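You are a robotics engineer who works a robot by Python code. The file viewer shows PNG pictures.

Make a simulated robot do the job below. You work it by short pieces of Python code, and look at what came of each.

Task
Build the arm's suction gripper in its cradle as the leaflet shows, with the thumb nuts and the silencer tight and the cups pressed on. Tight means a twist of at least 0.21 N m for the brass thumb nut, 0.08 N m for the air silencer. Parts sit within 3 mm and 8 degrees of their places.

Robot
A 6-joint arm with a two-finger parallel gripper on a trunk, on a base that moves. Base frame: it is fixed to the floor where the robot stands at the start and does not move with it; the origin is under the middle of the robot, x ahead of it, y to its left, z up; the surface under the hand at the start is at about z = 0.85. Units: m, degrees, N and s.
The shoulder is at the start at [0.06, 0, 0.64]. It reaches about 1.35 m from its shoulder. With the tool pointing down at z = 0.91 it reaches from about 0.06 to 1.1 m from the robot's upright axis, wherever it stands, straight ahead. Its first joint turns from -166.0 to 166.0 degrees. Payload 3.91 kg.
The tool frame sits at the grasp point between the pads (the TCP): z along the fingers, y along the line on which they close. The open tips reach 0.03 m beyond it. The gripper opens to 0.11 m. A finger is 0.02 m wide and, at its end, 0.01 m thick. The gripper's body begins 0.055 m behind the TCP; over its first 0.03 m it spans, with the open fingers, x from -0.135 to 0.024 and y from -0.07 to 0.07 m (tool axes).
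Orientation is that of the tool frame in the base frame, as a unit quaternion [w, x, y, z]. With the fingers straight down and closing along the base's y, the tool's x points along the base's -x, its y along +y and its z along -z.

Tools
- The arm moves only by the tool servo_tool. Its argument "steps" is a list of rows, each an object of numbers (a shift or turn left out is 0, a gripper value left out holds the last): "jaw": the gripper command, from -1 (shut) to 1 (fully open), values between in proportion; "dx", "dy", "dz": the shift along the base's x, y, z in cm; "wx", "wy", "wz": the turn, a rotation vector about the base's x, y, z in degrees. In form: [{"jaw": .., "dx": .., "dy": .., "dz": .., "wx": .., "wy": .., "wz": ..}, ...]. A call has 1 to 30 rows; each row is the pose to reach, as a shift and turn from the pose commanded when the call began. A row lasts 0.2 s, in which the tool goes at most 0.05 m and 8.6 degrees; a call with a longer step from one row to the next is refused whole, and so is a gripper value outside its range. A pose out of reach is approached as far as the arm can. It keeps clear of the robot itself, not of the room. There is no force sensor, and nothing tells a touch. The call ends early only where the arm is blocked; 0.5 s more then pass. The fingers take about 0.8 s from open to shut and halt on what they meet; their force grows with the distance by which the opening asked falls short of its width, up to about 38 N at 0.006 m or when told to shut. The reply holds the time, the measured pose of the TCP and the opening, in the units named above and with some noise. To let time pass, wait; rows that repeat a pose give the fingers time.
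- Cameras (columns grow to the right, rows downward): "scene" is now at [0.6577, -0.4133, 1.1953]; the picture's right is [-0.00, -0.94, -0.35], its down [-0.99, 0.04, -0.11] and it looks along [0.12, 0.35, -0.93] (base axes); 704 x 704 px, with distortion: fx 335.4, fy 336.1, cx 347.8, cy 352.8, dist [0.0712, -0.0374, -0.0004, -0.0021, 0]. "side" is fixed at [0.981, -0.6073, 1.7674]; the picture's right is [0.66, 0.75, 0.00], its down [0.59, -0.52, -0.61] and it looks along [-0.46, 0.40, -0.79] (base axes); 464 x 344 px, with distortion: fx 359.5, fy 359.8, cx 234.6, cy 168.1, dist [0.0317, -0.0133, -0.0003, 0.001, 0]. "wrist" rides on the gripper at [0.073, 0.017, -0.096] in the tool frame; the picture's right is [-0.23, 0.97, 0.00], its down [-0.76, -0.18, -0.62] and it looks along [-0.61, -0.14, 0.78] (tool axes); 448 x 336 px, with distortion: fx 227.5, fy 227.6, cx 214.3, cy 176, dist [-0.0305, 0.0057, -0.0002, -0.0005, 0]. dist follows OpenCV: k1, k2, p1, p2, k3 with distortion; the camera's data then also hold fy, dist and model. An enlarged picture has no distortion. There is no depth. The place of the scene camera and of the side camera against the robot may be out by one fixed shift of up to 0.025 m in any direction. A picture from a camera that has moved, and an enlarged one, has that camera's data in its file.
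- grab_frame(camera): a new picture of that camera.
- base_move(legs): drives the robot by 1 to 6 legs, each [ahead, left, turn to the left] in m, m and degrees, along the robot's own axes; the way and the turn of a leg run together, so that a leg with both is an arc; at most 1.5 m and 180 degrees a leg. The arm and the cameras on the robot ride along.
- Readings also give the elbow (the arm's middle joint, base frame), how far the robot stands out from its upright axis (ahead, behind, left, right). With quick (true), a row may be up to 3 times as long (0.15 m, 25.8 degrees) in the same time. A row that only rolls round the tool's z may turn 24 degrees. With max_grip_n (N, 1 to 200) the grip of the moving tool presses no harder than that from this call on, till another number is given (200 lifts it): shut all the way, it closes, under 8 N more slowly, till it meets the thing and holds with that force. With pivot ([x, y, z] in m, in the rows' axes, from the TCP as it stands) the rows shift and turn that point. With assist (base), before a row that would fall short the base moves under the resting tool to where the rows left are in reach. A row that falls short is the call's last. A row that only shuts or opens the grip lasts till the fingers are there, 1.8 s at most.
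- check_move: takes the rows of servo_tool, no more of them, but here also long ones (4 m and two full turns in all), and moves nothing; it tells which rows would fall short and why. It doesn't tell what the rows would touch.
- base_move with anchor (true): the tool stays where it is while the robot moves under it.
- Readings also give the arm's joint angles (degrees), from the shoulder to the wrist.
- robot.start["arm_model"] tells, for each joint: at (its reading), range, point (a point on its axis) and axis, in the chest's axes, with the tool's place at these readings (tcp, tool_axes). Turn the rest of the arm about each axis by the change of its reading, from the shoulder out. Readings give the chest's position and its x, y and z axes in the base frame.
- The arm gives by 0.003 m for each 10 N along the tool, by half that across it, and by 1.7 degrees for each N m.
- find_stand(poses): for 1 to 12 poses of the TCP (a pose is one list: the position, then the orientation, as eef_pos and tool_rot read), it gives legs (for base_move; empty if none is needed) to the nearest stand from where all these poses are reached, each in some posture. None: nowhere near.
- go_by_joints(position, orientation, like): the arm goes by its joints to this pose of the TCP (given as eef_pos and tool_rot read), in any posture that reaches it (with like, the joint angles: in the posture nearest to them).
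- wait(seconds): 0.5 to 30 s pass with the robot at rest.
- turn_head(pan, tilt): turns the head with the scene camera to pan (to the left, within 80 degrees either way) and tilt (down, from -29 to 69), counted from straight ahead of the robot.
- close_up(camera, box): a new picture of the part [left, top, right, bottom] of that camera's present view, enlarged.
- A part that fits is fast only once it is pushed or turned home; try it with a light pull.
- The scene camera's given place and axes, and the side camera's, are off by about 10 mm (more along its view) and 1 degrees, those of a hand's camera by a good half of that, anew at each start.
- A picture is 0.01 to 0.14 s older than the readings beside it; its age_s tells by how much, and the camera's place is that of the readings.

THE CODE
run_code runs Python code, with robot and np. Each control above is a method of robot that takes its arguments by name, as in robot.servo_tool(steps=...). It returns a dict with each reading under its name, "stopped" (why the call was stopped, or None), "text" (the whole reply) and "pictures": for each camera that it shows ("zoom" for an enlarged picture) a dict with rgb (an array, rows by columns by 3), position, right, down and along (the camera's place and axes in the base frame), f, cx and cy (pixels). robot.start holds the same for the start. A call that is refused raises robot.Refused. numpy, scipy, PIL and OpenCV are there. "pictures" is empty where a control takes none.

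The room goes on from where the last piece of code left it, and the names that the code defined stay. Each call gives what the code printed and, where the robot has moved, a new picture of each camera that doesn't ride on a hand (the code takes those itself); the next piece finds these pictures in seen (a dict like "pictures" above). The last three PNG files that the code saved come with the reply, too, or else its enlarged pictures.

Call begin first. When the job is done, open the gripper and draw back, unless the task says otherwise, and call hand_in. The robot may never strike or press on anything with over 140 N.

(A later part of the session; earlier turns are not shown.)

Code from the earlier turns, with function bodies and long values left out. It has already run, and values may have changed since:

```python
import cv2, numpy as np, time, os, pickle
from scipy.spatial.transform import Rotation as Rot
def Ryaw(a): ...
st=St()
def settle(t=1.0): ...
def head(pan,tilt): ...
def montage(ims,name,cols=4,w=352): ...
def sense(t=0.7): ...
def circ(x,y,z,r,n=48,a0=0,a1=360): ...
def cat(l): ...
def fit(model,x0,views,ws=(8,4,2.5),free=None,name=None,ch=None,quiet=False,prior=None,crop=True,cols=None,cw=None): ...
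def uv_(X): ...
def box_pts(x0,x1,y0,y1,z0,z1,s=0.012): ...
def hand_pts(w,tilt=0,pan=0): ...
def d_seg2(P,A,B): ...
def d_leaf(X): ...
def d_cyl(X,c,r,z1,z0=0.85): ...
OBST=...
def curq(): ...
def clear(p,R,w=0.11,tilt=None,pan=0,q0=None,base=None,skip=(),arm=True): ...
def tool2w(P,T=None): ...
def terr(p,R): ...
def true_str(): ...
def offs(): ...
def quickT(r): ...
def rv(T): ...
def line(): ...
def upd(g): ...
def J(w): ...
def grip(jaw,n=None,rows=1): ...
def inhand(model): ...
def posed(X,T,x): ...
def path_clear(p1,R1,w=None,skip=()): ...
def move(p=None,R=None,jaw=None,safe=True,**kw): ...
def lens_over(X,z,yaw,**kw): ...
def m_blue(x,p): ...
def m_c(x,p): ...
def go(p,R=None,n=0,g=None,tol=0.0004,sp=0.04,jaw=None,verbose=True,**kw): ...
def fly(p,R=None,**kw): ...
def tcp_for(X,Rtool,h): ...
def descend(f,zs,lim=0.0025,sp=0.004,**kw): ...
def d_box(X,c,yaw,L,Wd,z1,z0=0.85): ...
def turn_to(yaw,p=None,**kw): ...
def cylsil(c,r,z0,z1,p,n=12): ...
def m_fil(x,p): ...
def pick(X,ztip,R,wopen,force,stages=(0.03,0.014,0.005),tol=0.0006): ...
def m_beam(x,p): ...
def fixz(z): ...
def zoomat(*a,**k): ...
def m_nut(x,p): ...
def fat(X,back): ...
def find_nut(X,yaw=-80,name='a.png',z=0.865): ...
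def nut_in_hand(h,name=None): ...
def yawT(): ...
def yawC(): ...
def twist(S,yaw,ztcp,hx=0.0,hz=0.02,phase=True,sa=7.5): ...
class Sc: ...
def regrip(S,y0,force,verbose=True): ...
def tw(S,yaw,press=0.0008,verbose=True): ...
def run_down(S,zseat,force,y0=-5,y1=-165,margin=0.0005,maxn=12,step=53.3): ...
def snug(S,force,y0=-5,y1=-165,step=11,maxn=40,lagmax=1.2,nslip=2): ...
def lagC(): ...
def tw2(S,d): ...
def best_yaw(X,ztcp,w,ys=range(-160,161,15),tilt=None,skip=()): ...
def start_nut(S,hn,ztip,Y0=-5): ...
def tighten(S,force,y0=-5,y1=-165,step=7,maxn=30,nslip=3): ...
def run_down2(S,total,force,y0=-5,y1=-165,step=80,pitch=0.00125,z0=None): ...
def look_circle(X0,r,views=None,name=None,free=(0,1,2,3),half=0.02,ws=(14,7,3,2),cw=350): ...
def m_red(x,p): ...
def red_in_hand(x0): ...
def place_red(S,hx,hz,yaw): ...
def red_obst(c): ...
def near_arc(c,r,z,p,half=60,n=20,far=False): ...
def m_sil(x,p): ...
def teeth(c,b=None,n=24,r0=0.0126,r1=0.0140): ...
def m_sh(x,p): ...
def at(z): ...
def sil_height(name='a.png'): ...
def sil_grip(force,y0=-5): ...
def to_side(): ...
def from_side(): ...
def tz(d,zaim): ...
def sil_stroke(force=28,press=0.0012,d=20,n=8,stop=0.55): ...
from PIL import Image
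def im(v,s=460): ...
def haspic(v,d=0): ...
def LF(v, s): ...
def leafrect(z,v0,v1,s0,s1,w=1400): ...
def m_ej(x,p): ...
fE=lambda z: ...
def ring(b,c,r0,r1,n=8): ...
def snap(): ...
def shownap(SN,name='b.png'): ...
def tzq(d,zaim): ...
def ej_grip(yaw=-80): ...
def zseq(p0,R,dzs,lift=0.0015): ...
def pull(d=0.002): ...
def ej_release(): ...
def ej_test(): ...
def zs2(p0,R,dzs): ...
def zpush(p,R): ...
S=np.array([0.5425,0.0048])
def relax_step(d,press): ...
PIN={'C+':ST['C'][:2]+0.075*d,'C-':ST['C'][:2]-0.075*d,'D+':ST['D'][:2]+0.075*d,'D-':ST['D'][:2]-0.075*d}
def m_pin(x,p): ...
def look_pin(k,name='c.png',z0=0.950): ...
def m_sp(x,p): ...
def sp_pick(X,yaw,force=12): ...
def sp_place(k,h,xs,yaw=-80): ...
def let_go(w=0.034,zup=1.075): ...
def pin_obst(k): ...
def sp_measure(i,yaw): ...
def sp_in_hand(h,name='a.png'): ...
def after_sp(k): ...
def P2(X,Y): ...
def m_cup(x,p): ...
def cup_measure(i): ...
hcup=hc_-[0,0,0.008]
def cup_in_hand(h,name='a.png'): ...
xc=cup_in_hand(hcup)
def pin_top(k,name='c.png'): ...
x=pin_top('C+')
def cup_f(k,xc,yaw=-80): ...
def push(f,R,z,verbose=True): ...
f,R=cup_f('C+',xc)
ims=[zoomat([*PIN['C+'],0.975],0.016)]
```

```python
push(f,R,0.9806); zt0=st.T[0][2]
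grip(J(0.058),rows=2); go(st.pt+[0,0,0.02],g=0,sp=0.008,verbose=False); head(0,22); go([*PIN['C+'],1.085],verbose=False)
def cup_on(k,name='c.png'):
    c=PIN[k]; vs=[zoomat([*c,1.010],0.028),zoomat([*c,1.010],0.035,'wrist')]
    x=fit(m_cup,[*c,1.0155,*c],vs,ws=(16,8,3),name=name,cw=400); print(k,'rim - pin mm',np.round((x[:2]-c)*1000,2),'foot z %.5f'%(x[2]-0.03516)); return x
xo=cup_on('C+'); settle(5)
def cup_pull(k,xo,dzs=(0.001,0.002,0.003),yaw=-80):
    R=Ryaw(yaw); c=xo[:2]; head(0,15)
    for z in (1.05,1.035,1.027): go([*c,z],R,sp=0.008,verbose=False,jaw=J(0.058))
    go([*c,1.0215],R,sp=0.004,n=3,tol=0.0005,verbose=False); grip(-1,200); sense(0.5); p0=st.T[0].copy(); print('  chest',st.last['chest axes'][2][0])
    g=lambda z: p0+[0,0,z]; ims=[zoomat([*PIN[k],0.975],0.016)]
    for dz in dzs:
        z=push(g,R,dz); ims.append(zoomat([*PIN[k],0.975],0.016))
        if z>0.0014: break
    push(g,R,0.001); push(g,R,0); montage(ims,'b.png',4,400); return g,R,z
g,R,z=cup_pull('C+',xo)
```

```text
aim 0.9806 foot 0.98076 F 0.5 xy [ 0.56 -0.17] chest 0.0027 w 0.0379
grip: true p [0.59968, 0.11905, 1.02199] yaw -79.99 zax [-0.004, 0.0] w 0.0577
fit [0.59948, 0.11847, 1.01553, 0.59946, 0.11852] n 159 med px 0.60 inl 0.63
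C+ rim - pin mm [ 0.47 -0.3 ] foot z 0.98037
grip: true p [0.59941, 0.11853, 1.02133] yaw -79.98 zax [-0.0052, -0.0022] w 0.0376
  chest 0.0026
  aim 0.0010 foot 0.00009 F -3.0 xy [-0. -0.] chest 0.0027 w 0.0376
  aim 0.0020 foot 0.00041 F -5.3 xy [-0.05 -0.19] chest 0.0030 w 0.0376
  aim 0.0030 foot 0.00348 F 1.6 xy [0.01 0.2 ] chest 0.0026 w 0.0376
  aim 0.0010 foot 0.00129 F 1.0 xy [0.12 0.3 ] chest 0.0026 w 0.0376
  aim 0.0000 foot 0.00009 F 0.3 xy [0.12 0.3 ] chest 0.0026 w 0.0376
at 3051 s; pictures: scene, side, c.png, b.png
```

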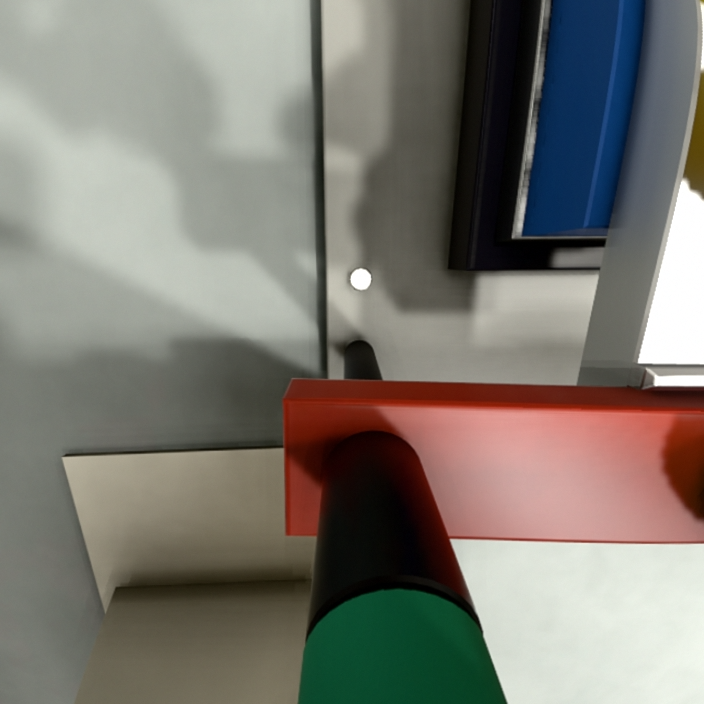

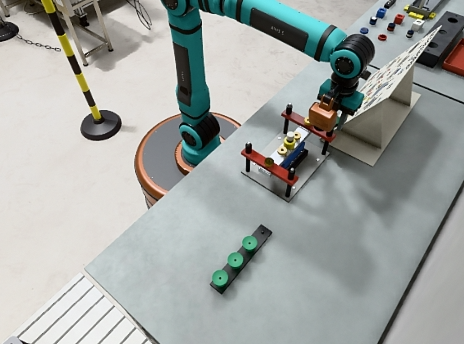

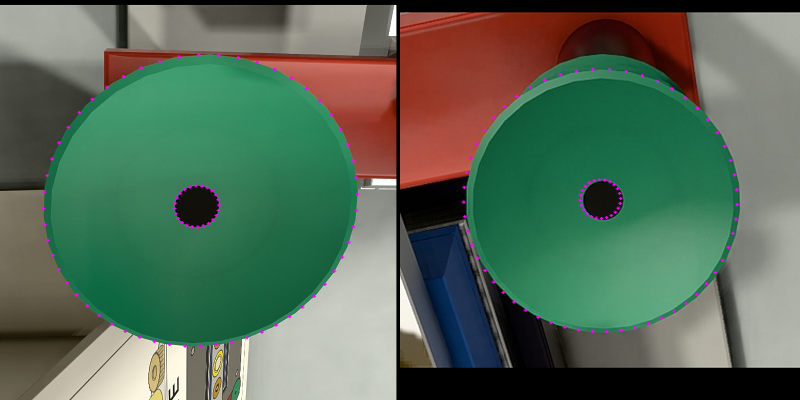

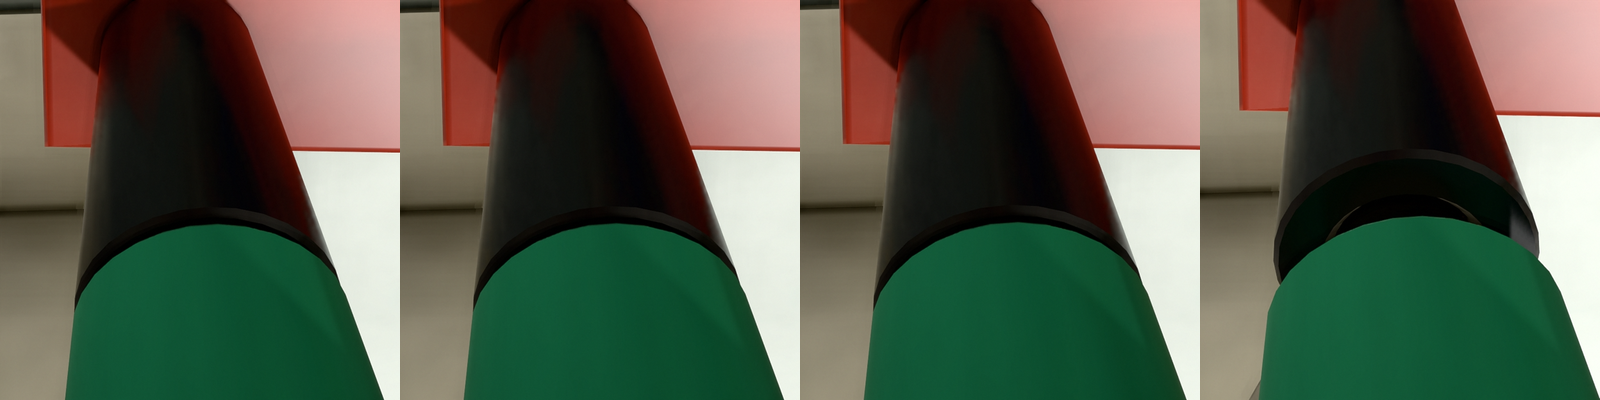

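```python
for pr in (0,0.001,0.002,0.003,0.0045,0.006):
    print('press %.1f mm'%(pr*1000)); push(g,R,-pr); push(g,R,0,False); push(g,R,0.001,False); z=push(g,R,0.0018); push(g,R,0.0005,False); push(g,R,0,False)
    if z<0.0005 and st.T[0][2]-g(0)[2]<0.0005 and pr>0: print('   held')
```

```text
press 0.0 mm
  aim 0.0000 foot 0.00010 F 0.3 xy [0.12 0.4 ] chest 0.0026 w 0.0376
  aim 0.0018 foot 0.00169 F -0.4 xy [0.22 0.5 ] chest 0.0026 w 0.0376
press 1.0 mm
  aim -0.0010 foot -0.00054 F 1.5 xy [-0.07 -0.1 ] chest 0.0025 w 0.0376
  aim 0.0018 foot 0.00130 F -1.7 xy [-0.99 -0.6 ] chest 0.0030 w 0.0376
press 2.0 mm
  aim -0.0020 foot -0.00042 F 5.3 xy [-0.69 -0.5 ] chest 0.0026 w 0.0376
  aim 0.0018 foot 0.00101 F -2.6 xy [-0.38  0.41] chest 0.0027 w 0.0376
press 3.0 mm
  aim -0.0030 foot -0.00068 F 7.7 xy [-0.39  0.7 ] chest 0.0022 w 0.0376
  aim 0.0018 foot 0.00017 F -5.4 xy [-0.89  0.4 ] chest 0.0028 w 0.0376
   held
press 4.5 mm
  aim -0.0045 foot -0.00067 F 12.8 xy [-1.1  0.6] chest 0.0024 w 0.0376
  aim 0.0018 foot 0.00132 F -1.6 xy [-0.89 -0.  ] chest 0.0028 w 0.0376
press 6.0 mm
Traceback (most recent call last):
  File "code148", line 2, in <module>
    print('press %.1f mm'%(pr*1000)); push(g,R,-pr); push(g,R,0,False); push(g,R,0.001,False); z=push(g,R,0.0018); push(g,R,0.0005,False); push(g,R,0,False)
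                                      ~~~~^^^^^^^^^
  File "code145", line 8, in push
    p=f(z); dp,dR=st.off; move(p+dp,dR*R,verbose=False,sp=0.003,tol=0.022); st.pt=p; st.Rt=R; sense(0.6); e=st.T[0]-p
                          ~~~~^^^^^^^^^^^^^^^^^^^^^^^^^^^^^^^^^^^^^^^^^^^^
  File "code36", line 14, in move
    if wv[0]<st.minc: raise Dev('too close: %s'%(wv,))
                      ^^^^^^^^^^^^^^^^^^^^^^^^^^^^^^^^
Dev: too close: (0.0054, 'fing', 'pinC+', [0.596, 0.117, 1.012])
at 3082 s; pictures: scene, side
```

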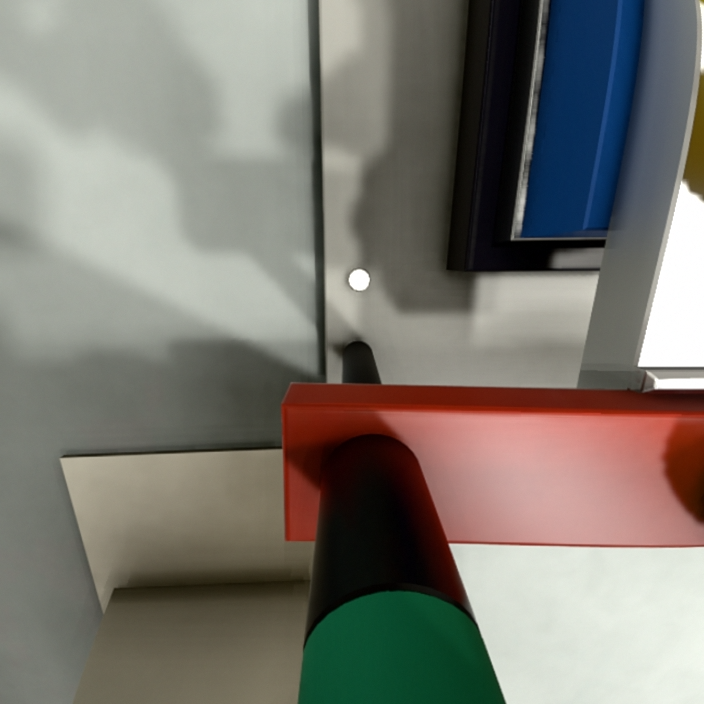

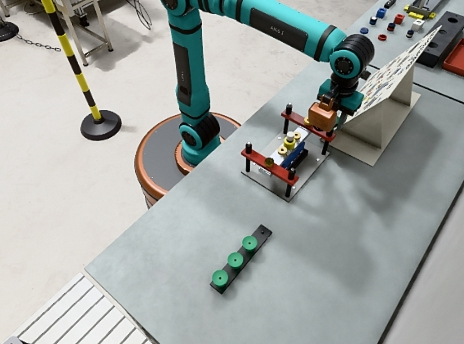

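```python
st.skip=[('fing','pinC+'),('fing','redC')]
def gap_pic(): return robot.close_up(camera='scene',box=[290,500,490,660])['pictures']['zoom']['rgb']
ims=[gap_pic()]; zs=-0.0006
push(g,R,zs+0.001,False); push(g,R,zs+0.002); ims.append(gap_pic()); push(g,R,zs+0.001,False); push(g,R,zs,False)
for pr in (0.006,0.0085):
    print('press %.1f mm'%(pr*1000)); push(g,R,zs-pr/2,False); push(g,R,zs-pr); ims.append(gap_pic()); push(g,R,zs-pr/2,False); push(g,R,zs,False)
    push(g,R,zs+0.001); ims.append(gap_pic()); z=push(g,R,zs+0.002); ims.append(gap_pic()); push(g,R,zs+0.001,False); push(g,R,zs,False)
montage(ims,'b.png',4,350)
```

```text
aim 0.0014 foot 0.00039 F -3.4 xy [-0.58  0.61] chest 0.0027 w 0.0376
press 6.0 mm
  aim -0.0066 foot -0.00069 F 19.7 xy [-1.   0.4] chest 0.0021 w 0.0376
  aim 0.0004 foot -0.00052 F -3.1 xy [-0.79  0.6 ] chest 0.0026 w 0.0376
  aim 0.0014 foot 0.00019 F -4.0 xy [-0.59 -0.  ] chest 0.0026 w 0.0376
press 8.5 mm
  aim -0.0091 foot -0.00078 F 27.7 xy [-0.89  0.3 ] chest 0.0016 w 0.0376
  aim 0.0004 foot 0.00079 F 1.3 xy [-0.09  0.5 ] chest 0.0026 w 0.0376
  aim 0.0014 foot 0.00159 F 0.6 xy [-0.89  0.4 ] chest 0.0027 w 0.0376
at 3103 s; pictures: scene, side, b.png
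```

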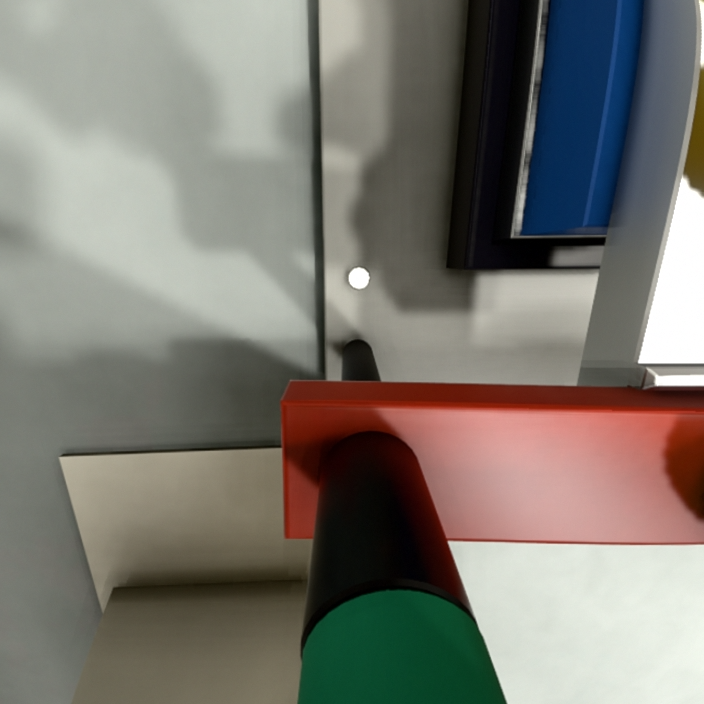

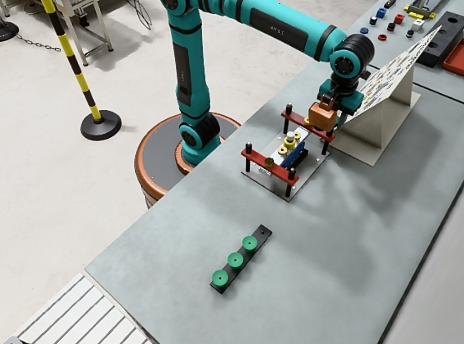

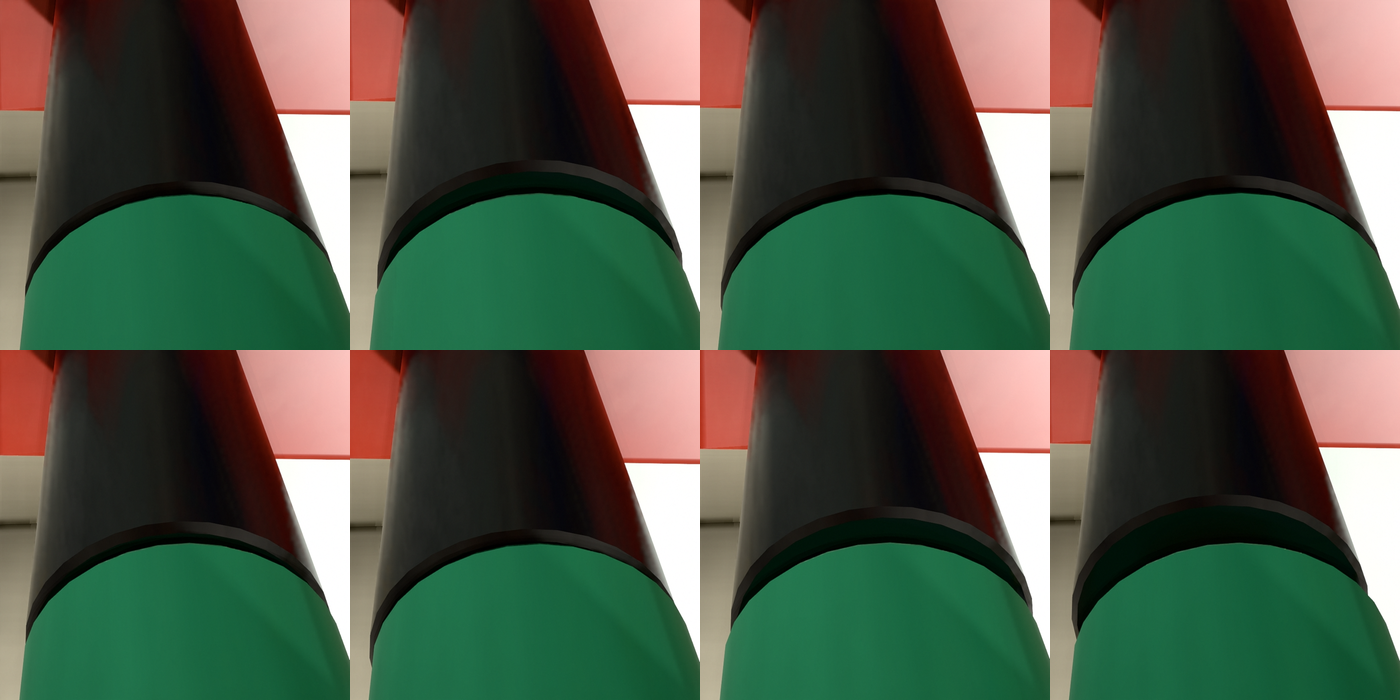

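```python
grip(J(0.058),rows=2); go(st.pt+[0,0,0.02],g=0,sp=0.008,verbose=False); head(0,22); go([*PIN['C+'],1.085],verbose=False)
xo2=cup_on('C+')
def pin2(k,name='c.png'):
    c=PIN[k]; vs=[zoomat([*c,0.985],0.014),zoomat([*c,0.985],0.018,'wrist')]
    def m(x,p): return cat([circ(x[0],x[1],x[2],0.00495,40),near_arc(x[3:5],0.00938,x[5],p,half=80,n=24)])
    x=fit(m,[*c,0.9891,*c,0.980],vs,ws=(25,12,6,3),name=name,cw=350); print(k,'moved',np.round((x[:2]-c)*1000,2)); return x
ims=[]; st.skip=[]
for k in ('C-','D-','D+'):
    fly([*PIN[k],1.085],verbose=False); go([*PIN[k],1.055],verbose=False); x=pin2(k); PIN[k]=x[:2].copy(); ims.append(np.array(Image.open('c.png'))); fly([*PIN[k],1.085],verbose=False)
montage(ims,'b.png',2,700)
```

```text
grip: true p [0.59874, 0.11933, 1.02072] yaw -80.00 zax [-0.0059, -0.0025] w 0.0576
fit [0.59843, 0.11922, 1.01498, 0.59842, 0.11927] n 158 med px 0.57 inl 0.66
C+ rim - pin mm [-0.58  0.45] foot z 0.97982
fit [0.45086, 0.09567, 0.98849, 0.45056, 0.09572, 0.98013] n 106 med px 0.52 inl 0.68
C- moved [-0.65 -0.45]
fit [0.48669, -0.11001, 0.98915, 0.48699, -0.10981, 0.98027] n 116 med px 0.46 inl 0.67
D- moved [ 0.78 -0.56]
fit [0.6346, -0.08518, 0.98901, 0.63454, -0.0854, 0.97967] n 122 med px 0.53 inl 0.61
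D+ moved [0.49 1.1 ]
at 3123 s; pictures: scene, side, c.png, b.png
```

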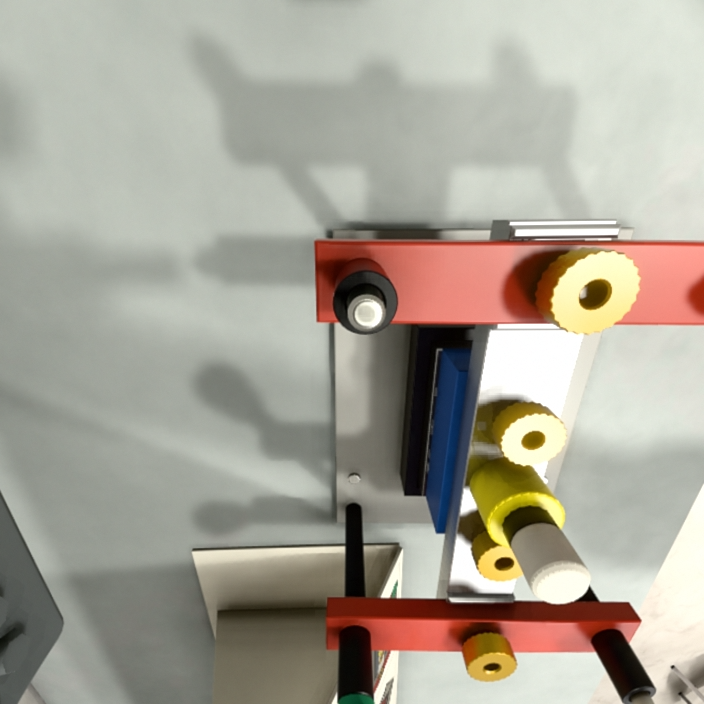

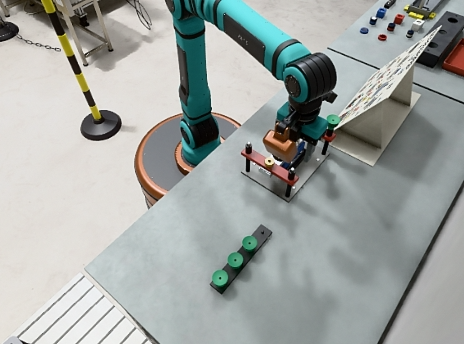

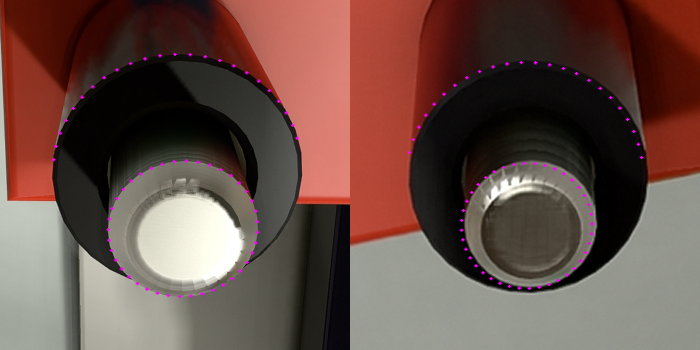

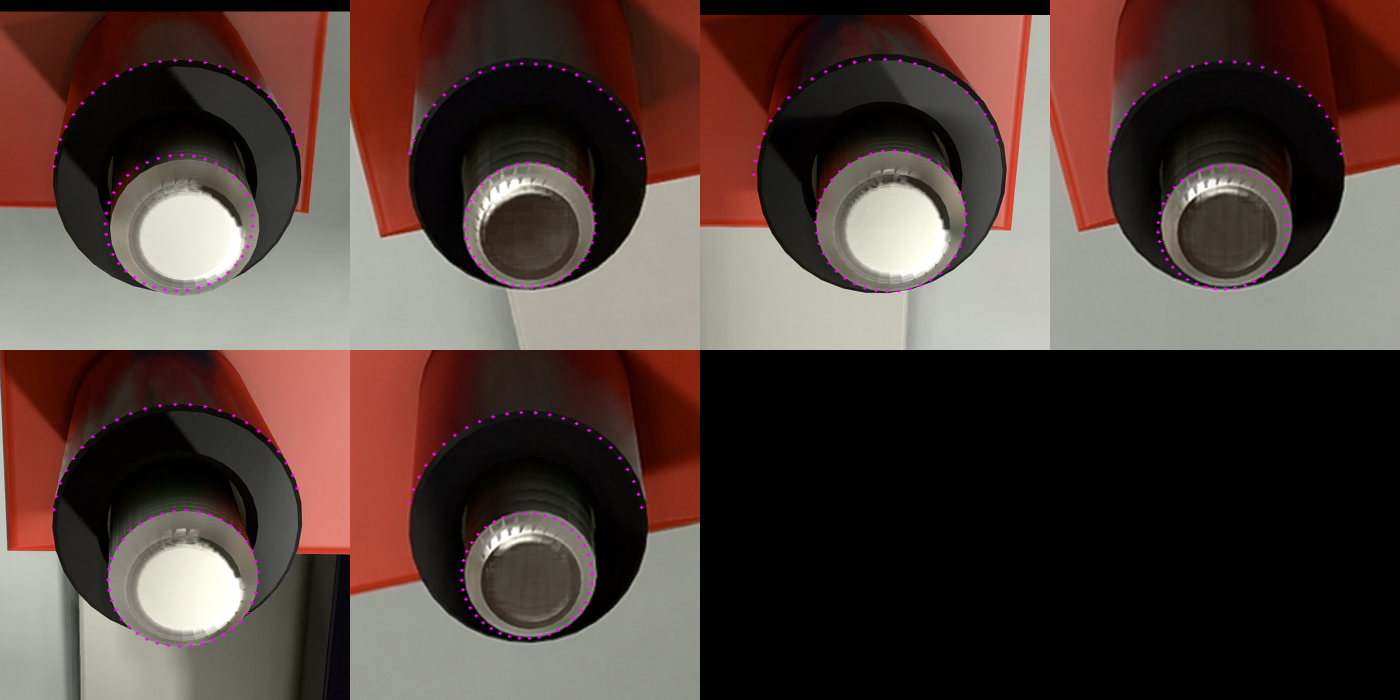

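```python
fly([0.61,0.0,1.09],verbose=False); fly([*xo2[:2],1.085],verbose=False); head(0,15); R=Ryaw(-80); c=xo2[:2]
for z in (1.05,1.035,1.027): go([*c,z],R,sp=0.008,verbose=False,jaw=J(0.058))
go([*c,1.021],R,sp=0.004,n=3,tol=0.0005,verbose=False); grip(-1,200); sense(0.5); p0=st.T[0].copy()
hcup=st.T[1].T@(np.array([*c,xo2[2]-0.03516])-p0); print(hcup)
st.skip=[('fing','pinC+'),('fing','redC')]
g=lambda z: p0+[0,0,z]
for dz in (0.002,0.004,0.006,0.008,0.010,0.012): 
    z=push(g,R,dz)
    if dz-z>0.003: print('stuck'); break
else:
    go([*c,1.06],g=0,sp=0.01,verbose=False); xc=cup_in_hand(hcup); PIN['C+']=c.copy(); PIN['C+']=pin_top('C+')
    f,R=cup_f('C+',xc)
    for z in (1.006,0.999): go(f(z),R,sp=0.006,verbose=False)
    go(f(0.9945),R,sp=0.003,n=4,tol=0.0005)
    ims=[]
    for z in np.arange(0.992,0.9745,-0.001):
        zt=push(f,R,z)
        if z<0.9825: ims.append(gap_pic())
    montage(ims,'b.png',4,350)
```

```text
grip: true p [0.59947, 0.11914, 1.02142] yaw -80.04 zax [0.0043, 0.0007] w 0.0379
[ 0.0003 -0.0012  0.0416]
  aim 0.0020 foot 0.00010 F -6.3 xy [0.18 0.01] chest 0.0028 w 0.0379
  aim 0.0040 foot 0.00489 F 3.0 xy [0.3 0.2] chest 0.0026 w 0.0379
  aim 0.0060 foot 0.00578 F -0.7 xy [-0.1 -0.1] chest 0.0027 w 0.0379
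  aim 0.0080 foot 0.00761 F -1.3 xy [0.11 0.  ] chest 0.0026 w 0.0379
  aim 0.0100 foot 0.00941 F -2.0 xy [0.1 0.1] chest 0.0026 w 0.0379
  aim 0.0120 foot 0.01131 F -2.3 xy [ 0.31 -0.7 ] chest 0.0026 w 0.0379
fit [0.00026, -0.00105, 0.0407, -0.00659, 0.03332] n 129 med px 0.46 inl 0.70
tilt deg [-0.38  1.91]
fit [0.59876, 0.1189] n 46 med px 0.27 inl 0.98
pin moved mm [ 0.34 -0.31]
true p [0.59906, 0.11883, 1.03491] yaw -80.03 zax [0.0038, 0.0004] w 0.0379 | true-aim mm [-0.37  0.08 -0.29] [ 0.03 -0.22 -0.03]
  aim 0.9920 foot 0.99210 F 0.3 xy [-0.06 -0.72] chest 0.0026 w 0.0379
  aim 0.9910 foot 0.99090 F -0.3 xy [-0.07 -0.62] chest 0.0026 w 0.0379
  aim 0.9900 foot 0.98970 F -1.0 xy [-1.06 -0.62] chest 0.0026 w 0.0379
  aim 0.9890 foot 0.98903 F 0.1 xy [-0.86 -0.32] chest 0.0026 w 0.0379
  aim 0.9880 foot 0.98895 F 3.2 xy [-0.86 -0.32] chest 0.0026 w 0.0379
  aim 0.9870 foot 0.98874 F 5.8 xy [-1.27 -0.12] chest 0.0027 w 0.0379
  aim 0.9860 foot 0.98842 F 8.1 xy [-1.18 -0.33] chest 0.0025 w 0.0379
  aim 0.9850 foot 0.98778 F 9.3 xy [-0.87 -0.33] chest 0.0025 w 0.0379
  aim 0.9840 foot 0.98499 F 3.3 xy [-0.26 -0.53] chest 0.0026 w 0.0379
  aim 0.9830 foot 0.98331 F 1.0 xy [-0.25 -0.42] chest 0.0026 w 0.0379
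  aim 0.9820 foot 0.98235 F 1.2 xy [-0.07 -0.62] chest 0.0026 w 0.0379
  aim 0.9810 foot 0.98129 F 1.0 xy [-0.36 -0.32] chest 0.0026 w 0.0379
  aim 0.9800 foot 0.98077 F 2.6 xy [-0.49  0.08] chest 0.0027 w 0.0379
  aim 0.9790 foot 0.98070 F 5.7 xy [-0.51  0.18] chest 0.0026 w 0.0379
  aim 0.9780 foot 0.98065 F 8.8 xy [-0.53  0.28] chest 0.0025 w 0.0379
  aim 0.9770 foot 0.98059 F 12.0 xy [-0.53  0.37] chest 0.0024 w 0.0379
  aim 0.9760 foot 0.98061 F 15.4 xy [-0.54  0.37] chest 0.0024 w 0.0379
  aim 0.9750 foot 0.98057 F 18.6 xy [-0.64  0.37] chest 0.0022 w 0.0379
at 3172 s; pictures: scene, side, a.png, c.png, b.png
```

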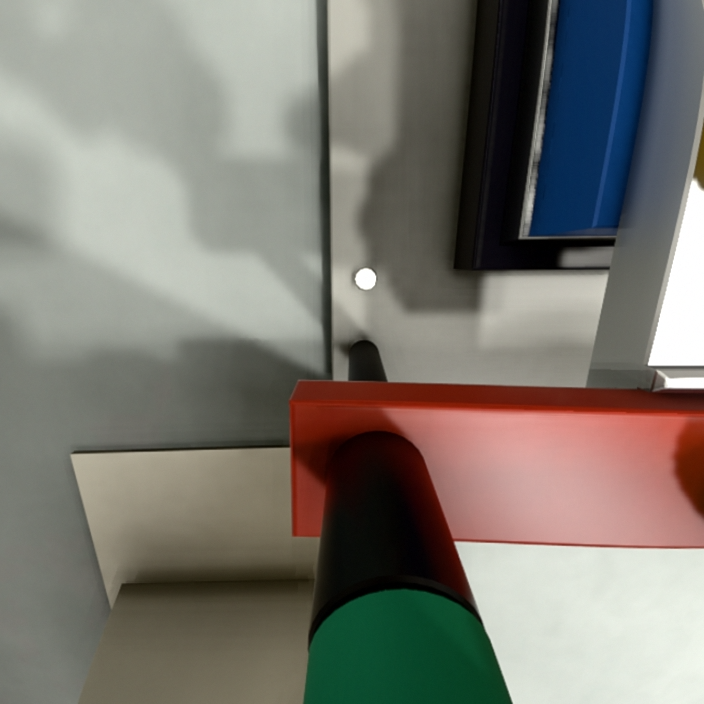

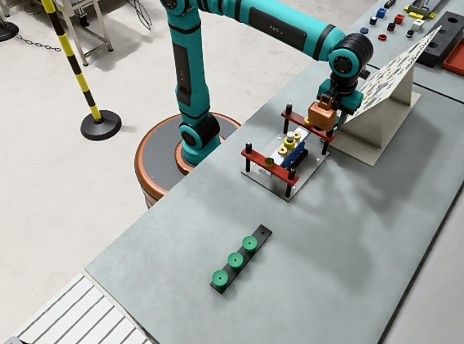

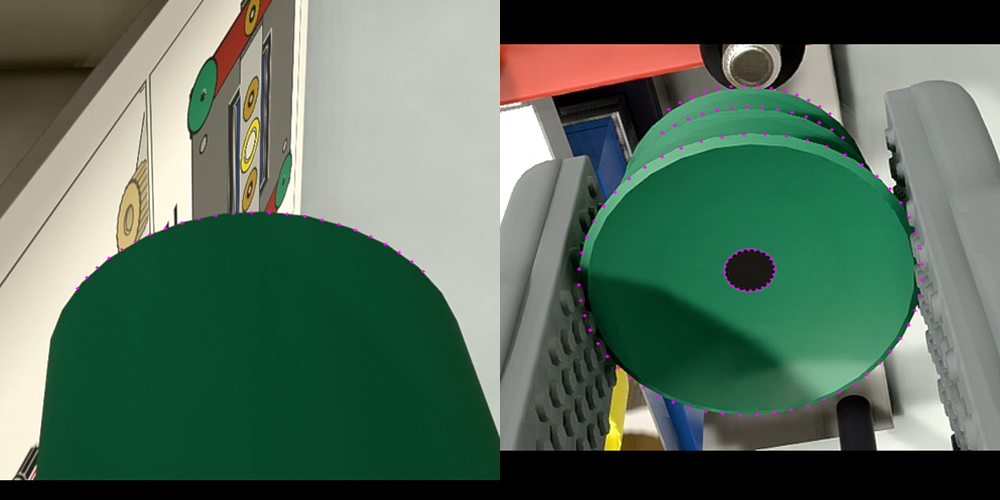

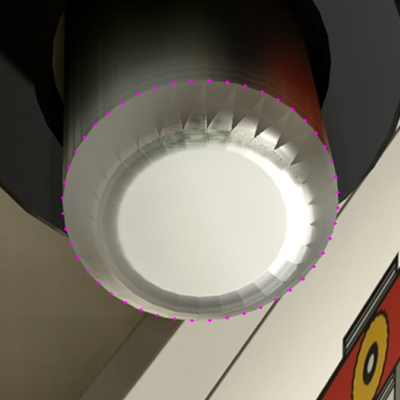

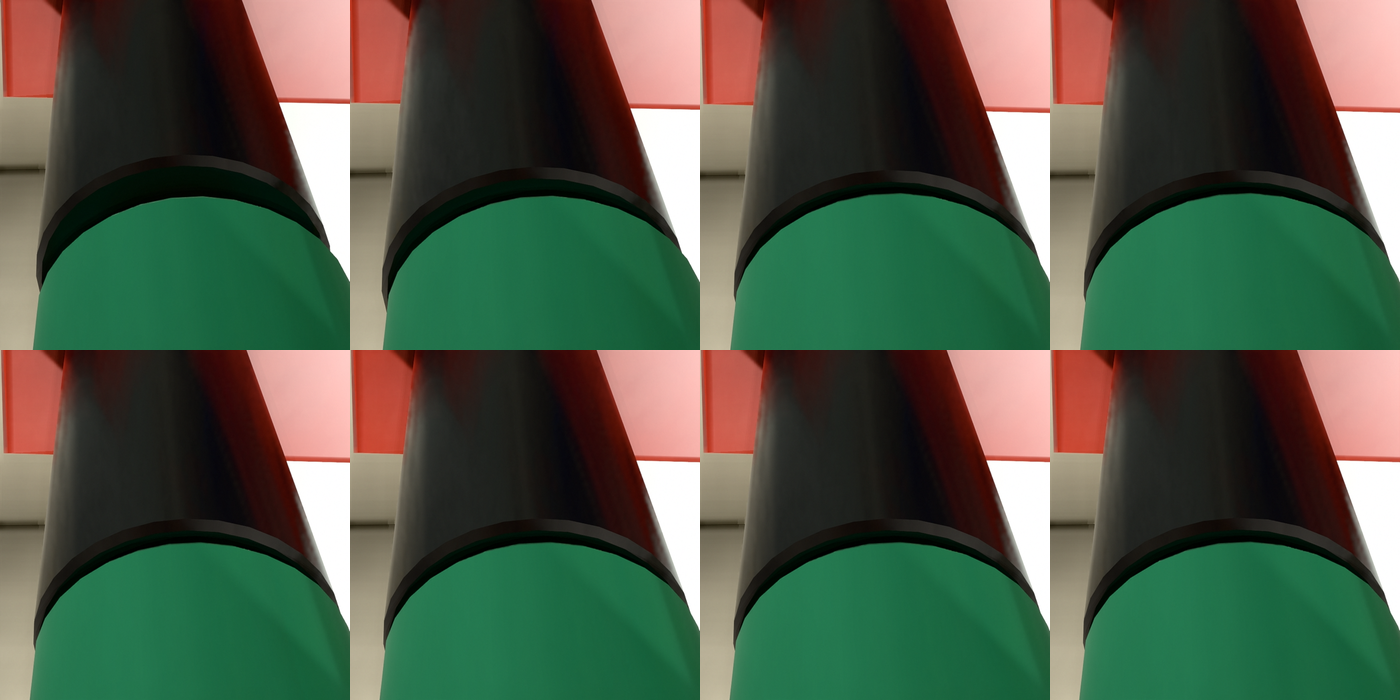

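```python
ims=[gap_pic()]
for z in (0.9735,0.972,0.9705,0.969,0.968,0.967):
    zt=push(f,R,z); ims.append(gap_pic())
    if zt<0.9785: print('slip?'); break
for z in (0.972,0.977,zt+0.0002): push(f,R,z)
ims.append(gap_pic()); montage(ims,'b.png',4,350)
```

```text
aim 0.9735 foot 0.98057 F 23.6 xy [-0.64  0.37] chest 0.0019 w 0.0379
  aim 0.9720 foot 0.98060 F 28.7 xy [-0.63  0.27] chest 0.0018 w 0.0379
  aim 0.9705 foot 0.98060 F 33.7 xy [-0.53  0.27] chest 0.0012 w 0.0379
  aim 0.9690 foot 0.98051 F 38.4 xy [-0.62  0.27] chest 0.0014 w 0.0379
  aim 0.9680 foot 0.98051 F 41.7 xy [-0.62  0.17] chest 0.0013 w 0.0379
  aim 0.9670 foot 0.98052 F 45.1 xy [-0.71  0.17] chest 0.0012 w 0.0379
  aim 0.9720 foot 0.98050 F 28.3 xy [-0.6   0.18] chest 0.0018 w 0.0379
  aim 0.9770 foot 0.98061 F 12.0 xy [-0.72  0.27] chest 0.0024 w 0.0379
  aim 0.9807 foot 0.98072 F 0.0 xy [-0.84  0.27] chest 0.0028 w 0.0379
at 3182 s; pictures: scene, side, b.png
```

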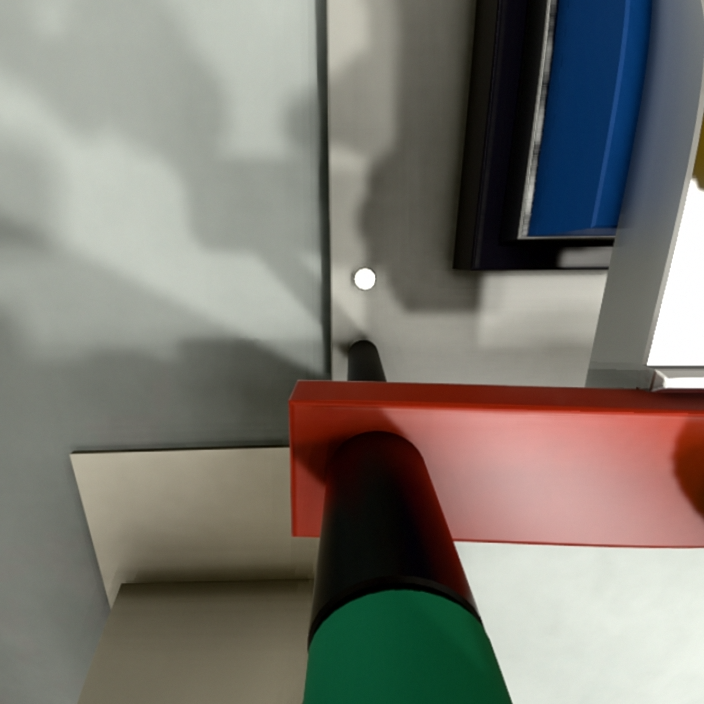

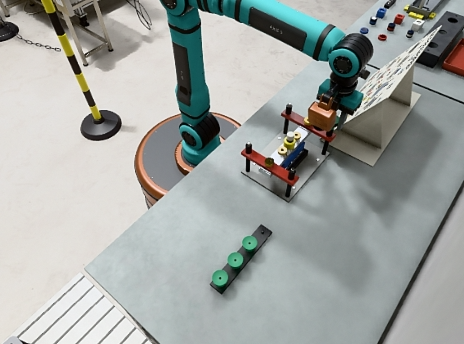

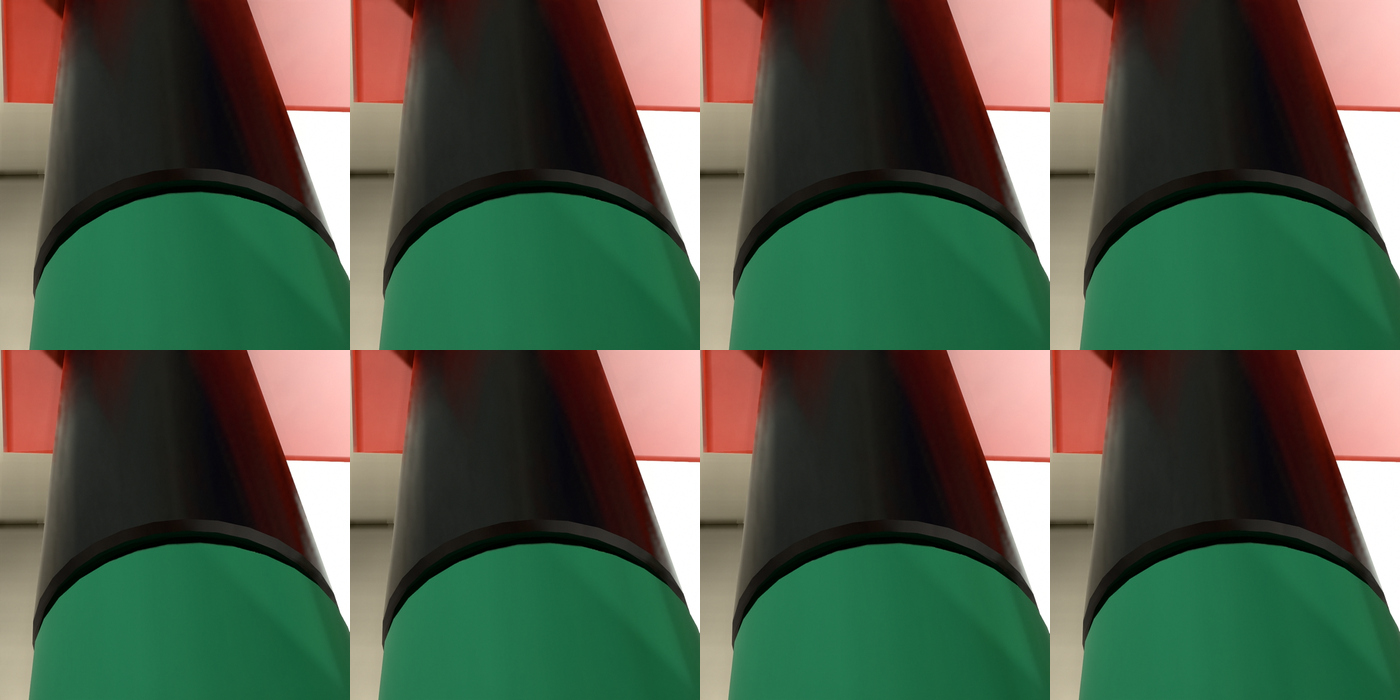

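```python
ims=[gap_pic()]
for z in (0.9815,0.9823): push(f,R,z); ims.append(gap_pic())
for z in (0.9813,0.9803): push(f,R,z)
ims.append(gap_pic()); montage(ims,'b.png',4,350)
def cup_release(k):
    grip(J(0.058),rows=2); go(st.pt+[0,0,0.02],g=0,sp=0.008,verbose=False); head(0,22); go([*PIN[k],1.085],verbose=False); st.skip=[]
    x=cup_on(k); OBST['cup'+k]=(lambda c: lambda X:d_cyl(X,c,0.020,1.0165,0.992))(x[:2].copy()); return x
CO={'C+':cup_release('C+')}
```

```text
aim 0.9815 foot 0.98072 F -2.6 xy [-0.85  0.27] chest 0.0029 w 0.0379
  aim 0.9823 foot 0.98072 F -5.3 xy [-0.63  0.27] chest 0.0028 w 0.0379
  aim 0.9813 foot 0.98081 F -1.6 xy [-0.6   0.28] chest 0.0028 w 0.0379
  aim 0.9803 foot 0.98072 F 1.4 xy [-0.38  0.28] chest 0.0026 w 0.0379
grip: true p [0.59937, 0.11924, 1.02231] yaw -80.03 zax [0.0011, -0.0028] w 0.0575
fit [0.59867, 0.11906, 1.01548, 0.59865, 0.11912] n 160 med px 0.60 inl 0.66
C+ rim - pin mm [-0.1   0.16] foot z 0.98032
at 3191 s; pictures: scene, side, b.png, c.png
```

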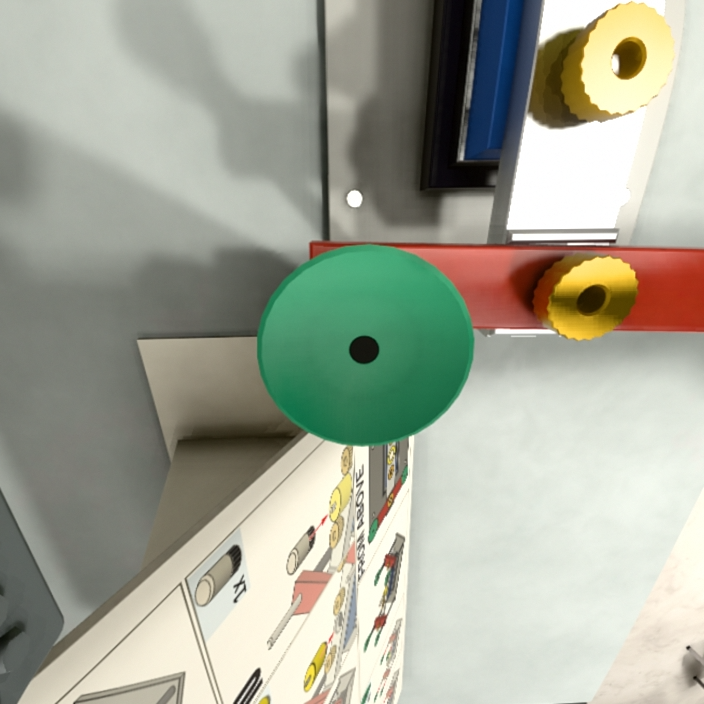

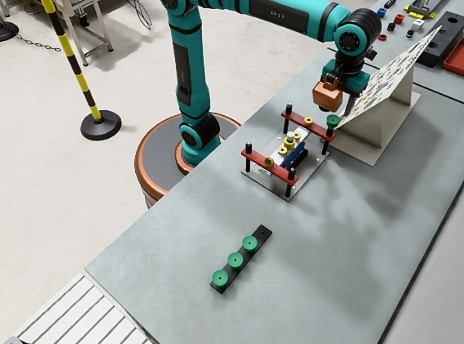

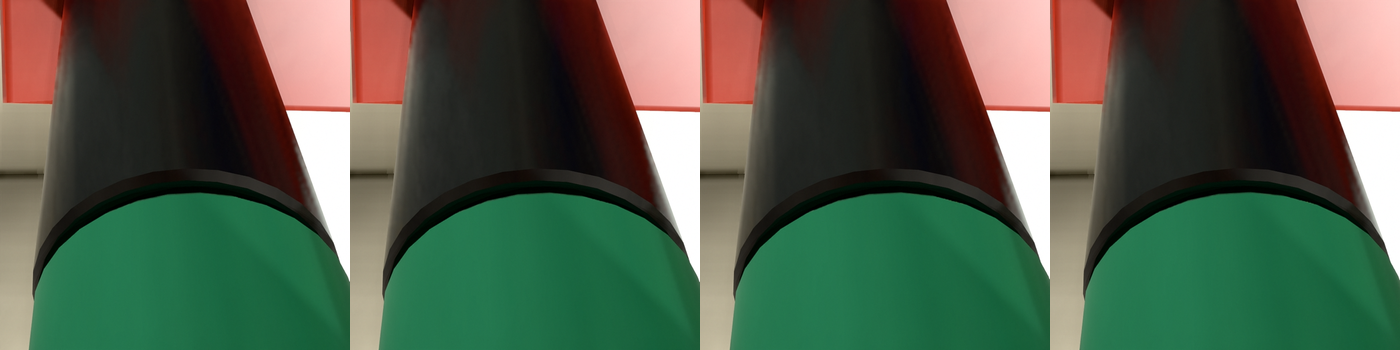

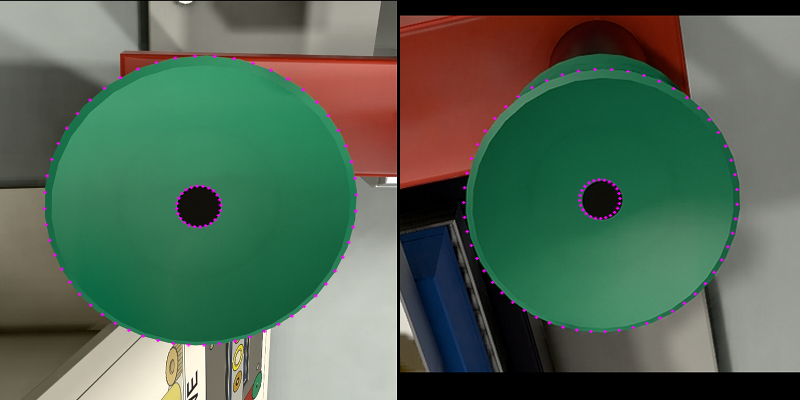

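```python
fly([0.56,0.03,1.09],verbose=False); st.skip=[('fing','beamC'),('fing','yel')]
fly([S[0],S[1],1.07],Ryaw(-80),jaw=J(0.05),verbose=False); go([S[0],S[1],1.04],verbose=False)
vs=[zoomat([S[0],S[1],0.976],0.026),zoomat([S[0],S[1],0.976],0.03,'wrist')]
sh=fit(m_sil,[S[0],S[1],0.9883,0.01096,0.972],vs,ws=(20,10,5,3),free=[0,1,2,4],name='a.png'); S=sh[:2].copy()
p0,R=ej_grip(); g=lambda z: p0+[0,0,z]; zflush=p0[2]
for dz in (0.002,0.004,0.006,0.008,0.011):
    z=push(g,R,dz)
    if dz-z>0.0035: print('stuck'); break
else:
    go(g(0.045),g=0,sp=0.01,verbose=False); head(0,15); sense(0.5)
    a=zoomat([S[0],S[1],0.938],0.022); b=zoomat([S[0],S[1],0.938],0.03,'wrist')
    hc=fit(m_c,[S[0],S[1],0.9384,0.01436],[a,b],ws=(20,10,5,3),name='c.png',free=[0,1])
    c=tool2w([0,0,zflush-0.9385])[0]; a2=zoomat(c,0.025); b2=zoomat(c,0.03,'wrist')
    ej=fit(m_ej,[c[0],c[1],c[2]+0.0006,0.017],[a2,b2],ws=(25,12,5,3),free=[0,1,2],name='b.png'); hE=st.T[1].T@(ej[:3]-st.T[0]); print(hE*1000, zflush-hE[2])
```

```text
fit [0.54252, 0.00461, 0.98812, 0.01096, 0.9719] n 118 med px 0.72 inl 0.64
grip: true p [0.54242, 0.00518, 0.97407] yaw -79.89 zax [-0.0017, -0.0015] w 0.0325
  aim 0.0020 foot 0.00005 F -6.5 xy [-0.21  0.1 ] chest 0.0027 w 0.0325
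  aim 0.0040 foot 0.00014 F -12.9 xy [-0.55  0.01] chest 0.0030 w 0.0325
stuck
at 3209 s; pictures: scene, side, a.png
```

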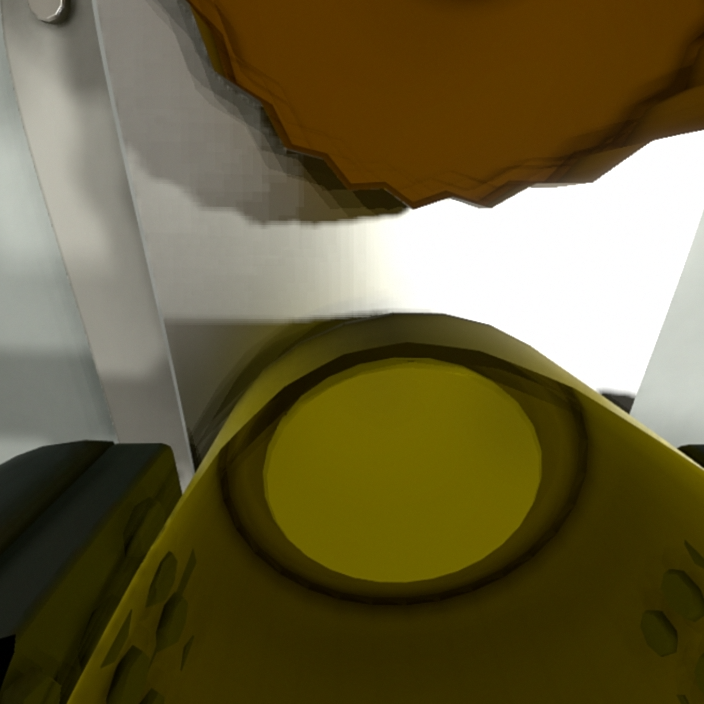

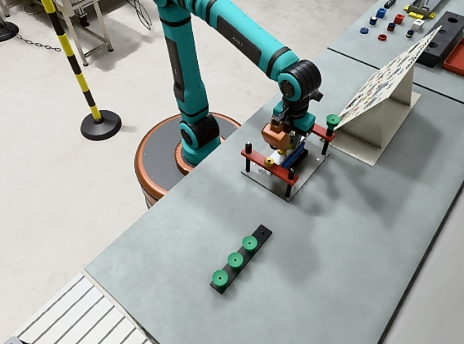

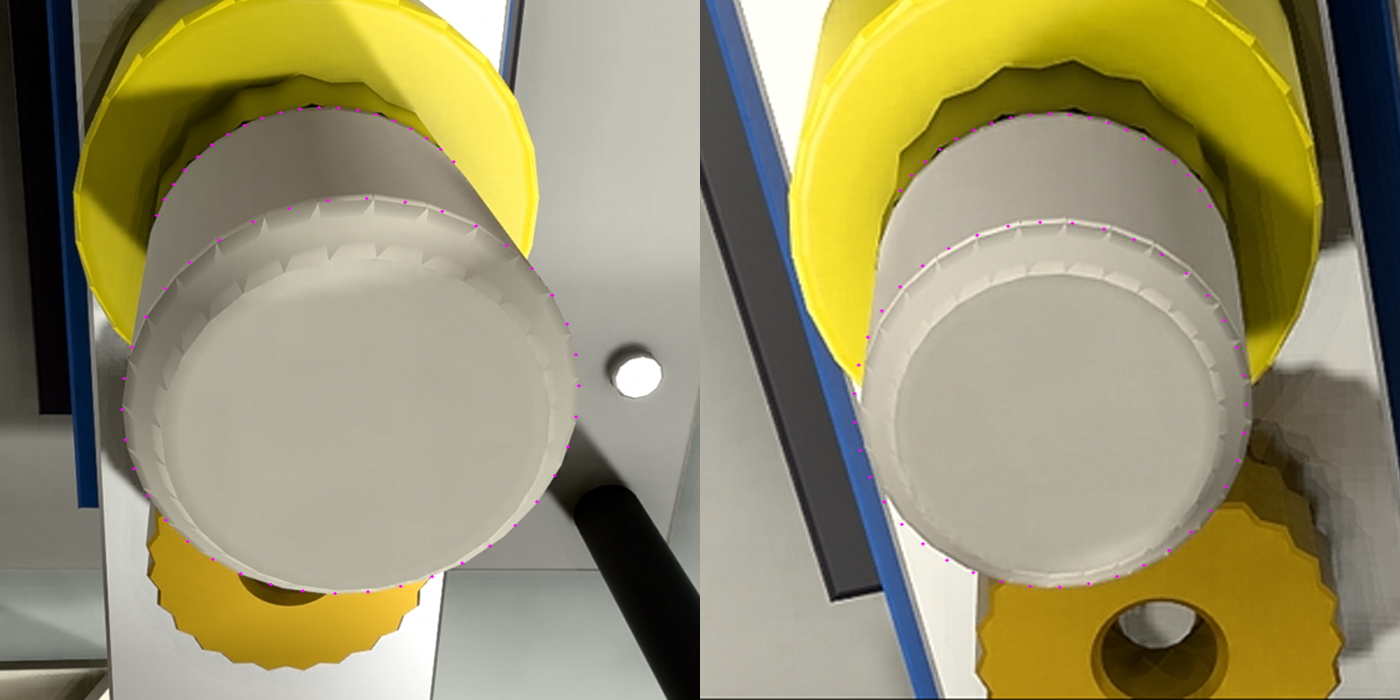

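```python
def wbox(): return robot.close_up(camera='wrist',box=[140,60,300,180])['pictures']['zoom']['rgb']
ims=[]
for dx,dy in ((0,0),(0.5,0),(0,0.5),(-0.5,0),(0,-0.5),(0,-0.9),(0.4,-0.5),(0,0)):
    gg=lambda z: p0+[dx/1000,dy/1000,z]; print((dx,dy),end=''); z=push(gg,R,0.0022); ims.append(wbox())
    if z>0.001: break
push(g,R,0.001); push(g,R,0)
G=[cv2.cvtColor(i,cv2.COLOR_RGB2GRAY).astype(np.float32) for i in ims]; Hh,Ww=G[0].shape
print([np.round(cv2.phaseCorrelate(G[0][:Hh//3],a[:Hh//3])[0],1).tolist() for a in G])
montage(ims,'b.png',4,350)
```

```text
(0, 0)  aim 0.0022 foot 0.00014 F -6.9 xy [-0.63  0.11] chest 0.0030 w 0.0325
(0.5, 0)  aim 0.0022 foot 0.00004 F -7.2 xy [-0.83  0.11] chest 0.0026 w 0.0325
(0, 0.5)  aim 0.0022 foot 0.00004 F -7.2 xy [-0.33 -0.29] chest 0.0026 w 0.0325
(-0.5, 0)  aim 0.0022 foot 0.00008 F -7.1 xy [0.07 0.11] chest 0.0027 w 0.0325
(0, -0.5)  aim 0.0022 foot 0.00009 F -7.0 xy [-0.52  0.61] chest 0.0027 w 0.0325
(0, -0.9)  aim 0.0022 foot -0.00000 F -7.3 xy [-0.34  1.01] chest 0.0025 w 0.0325
(0.4, -0.5)  aim 0.0022 foot -0.00000 F -7.3 xy [-0.74  0.61] chest 0.0025 w 0.0325
(0, 0)  aim 0.0022 foot 0.00005 F -7.2 xy [-0.35  0.11] chest 0.0025 w 0.0325
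  aim 0.0010 foot 0.00004 F -3.2 xy [-0.35  0.21] chest 0.0024 w 0.0325
  aim 0.0000 foot -0.00002 F -0.1 xy [-0.45  0.11] chest 0.0025 w 0.0325
[[0.0, 0.0], [-0.0, 0.0], [-0.0, 0.0], [0.1, -0.1], [0.2, -0.1], [0.2, -0.1], [0.2, -0.1], [0.2, -0.1]]
at 3219 s; pictures: scene, side, b.png
```

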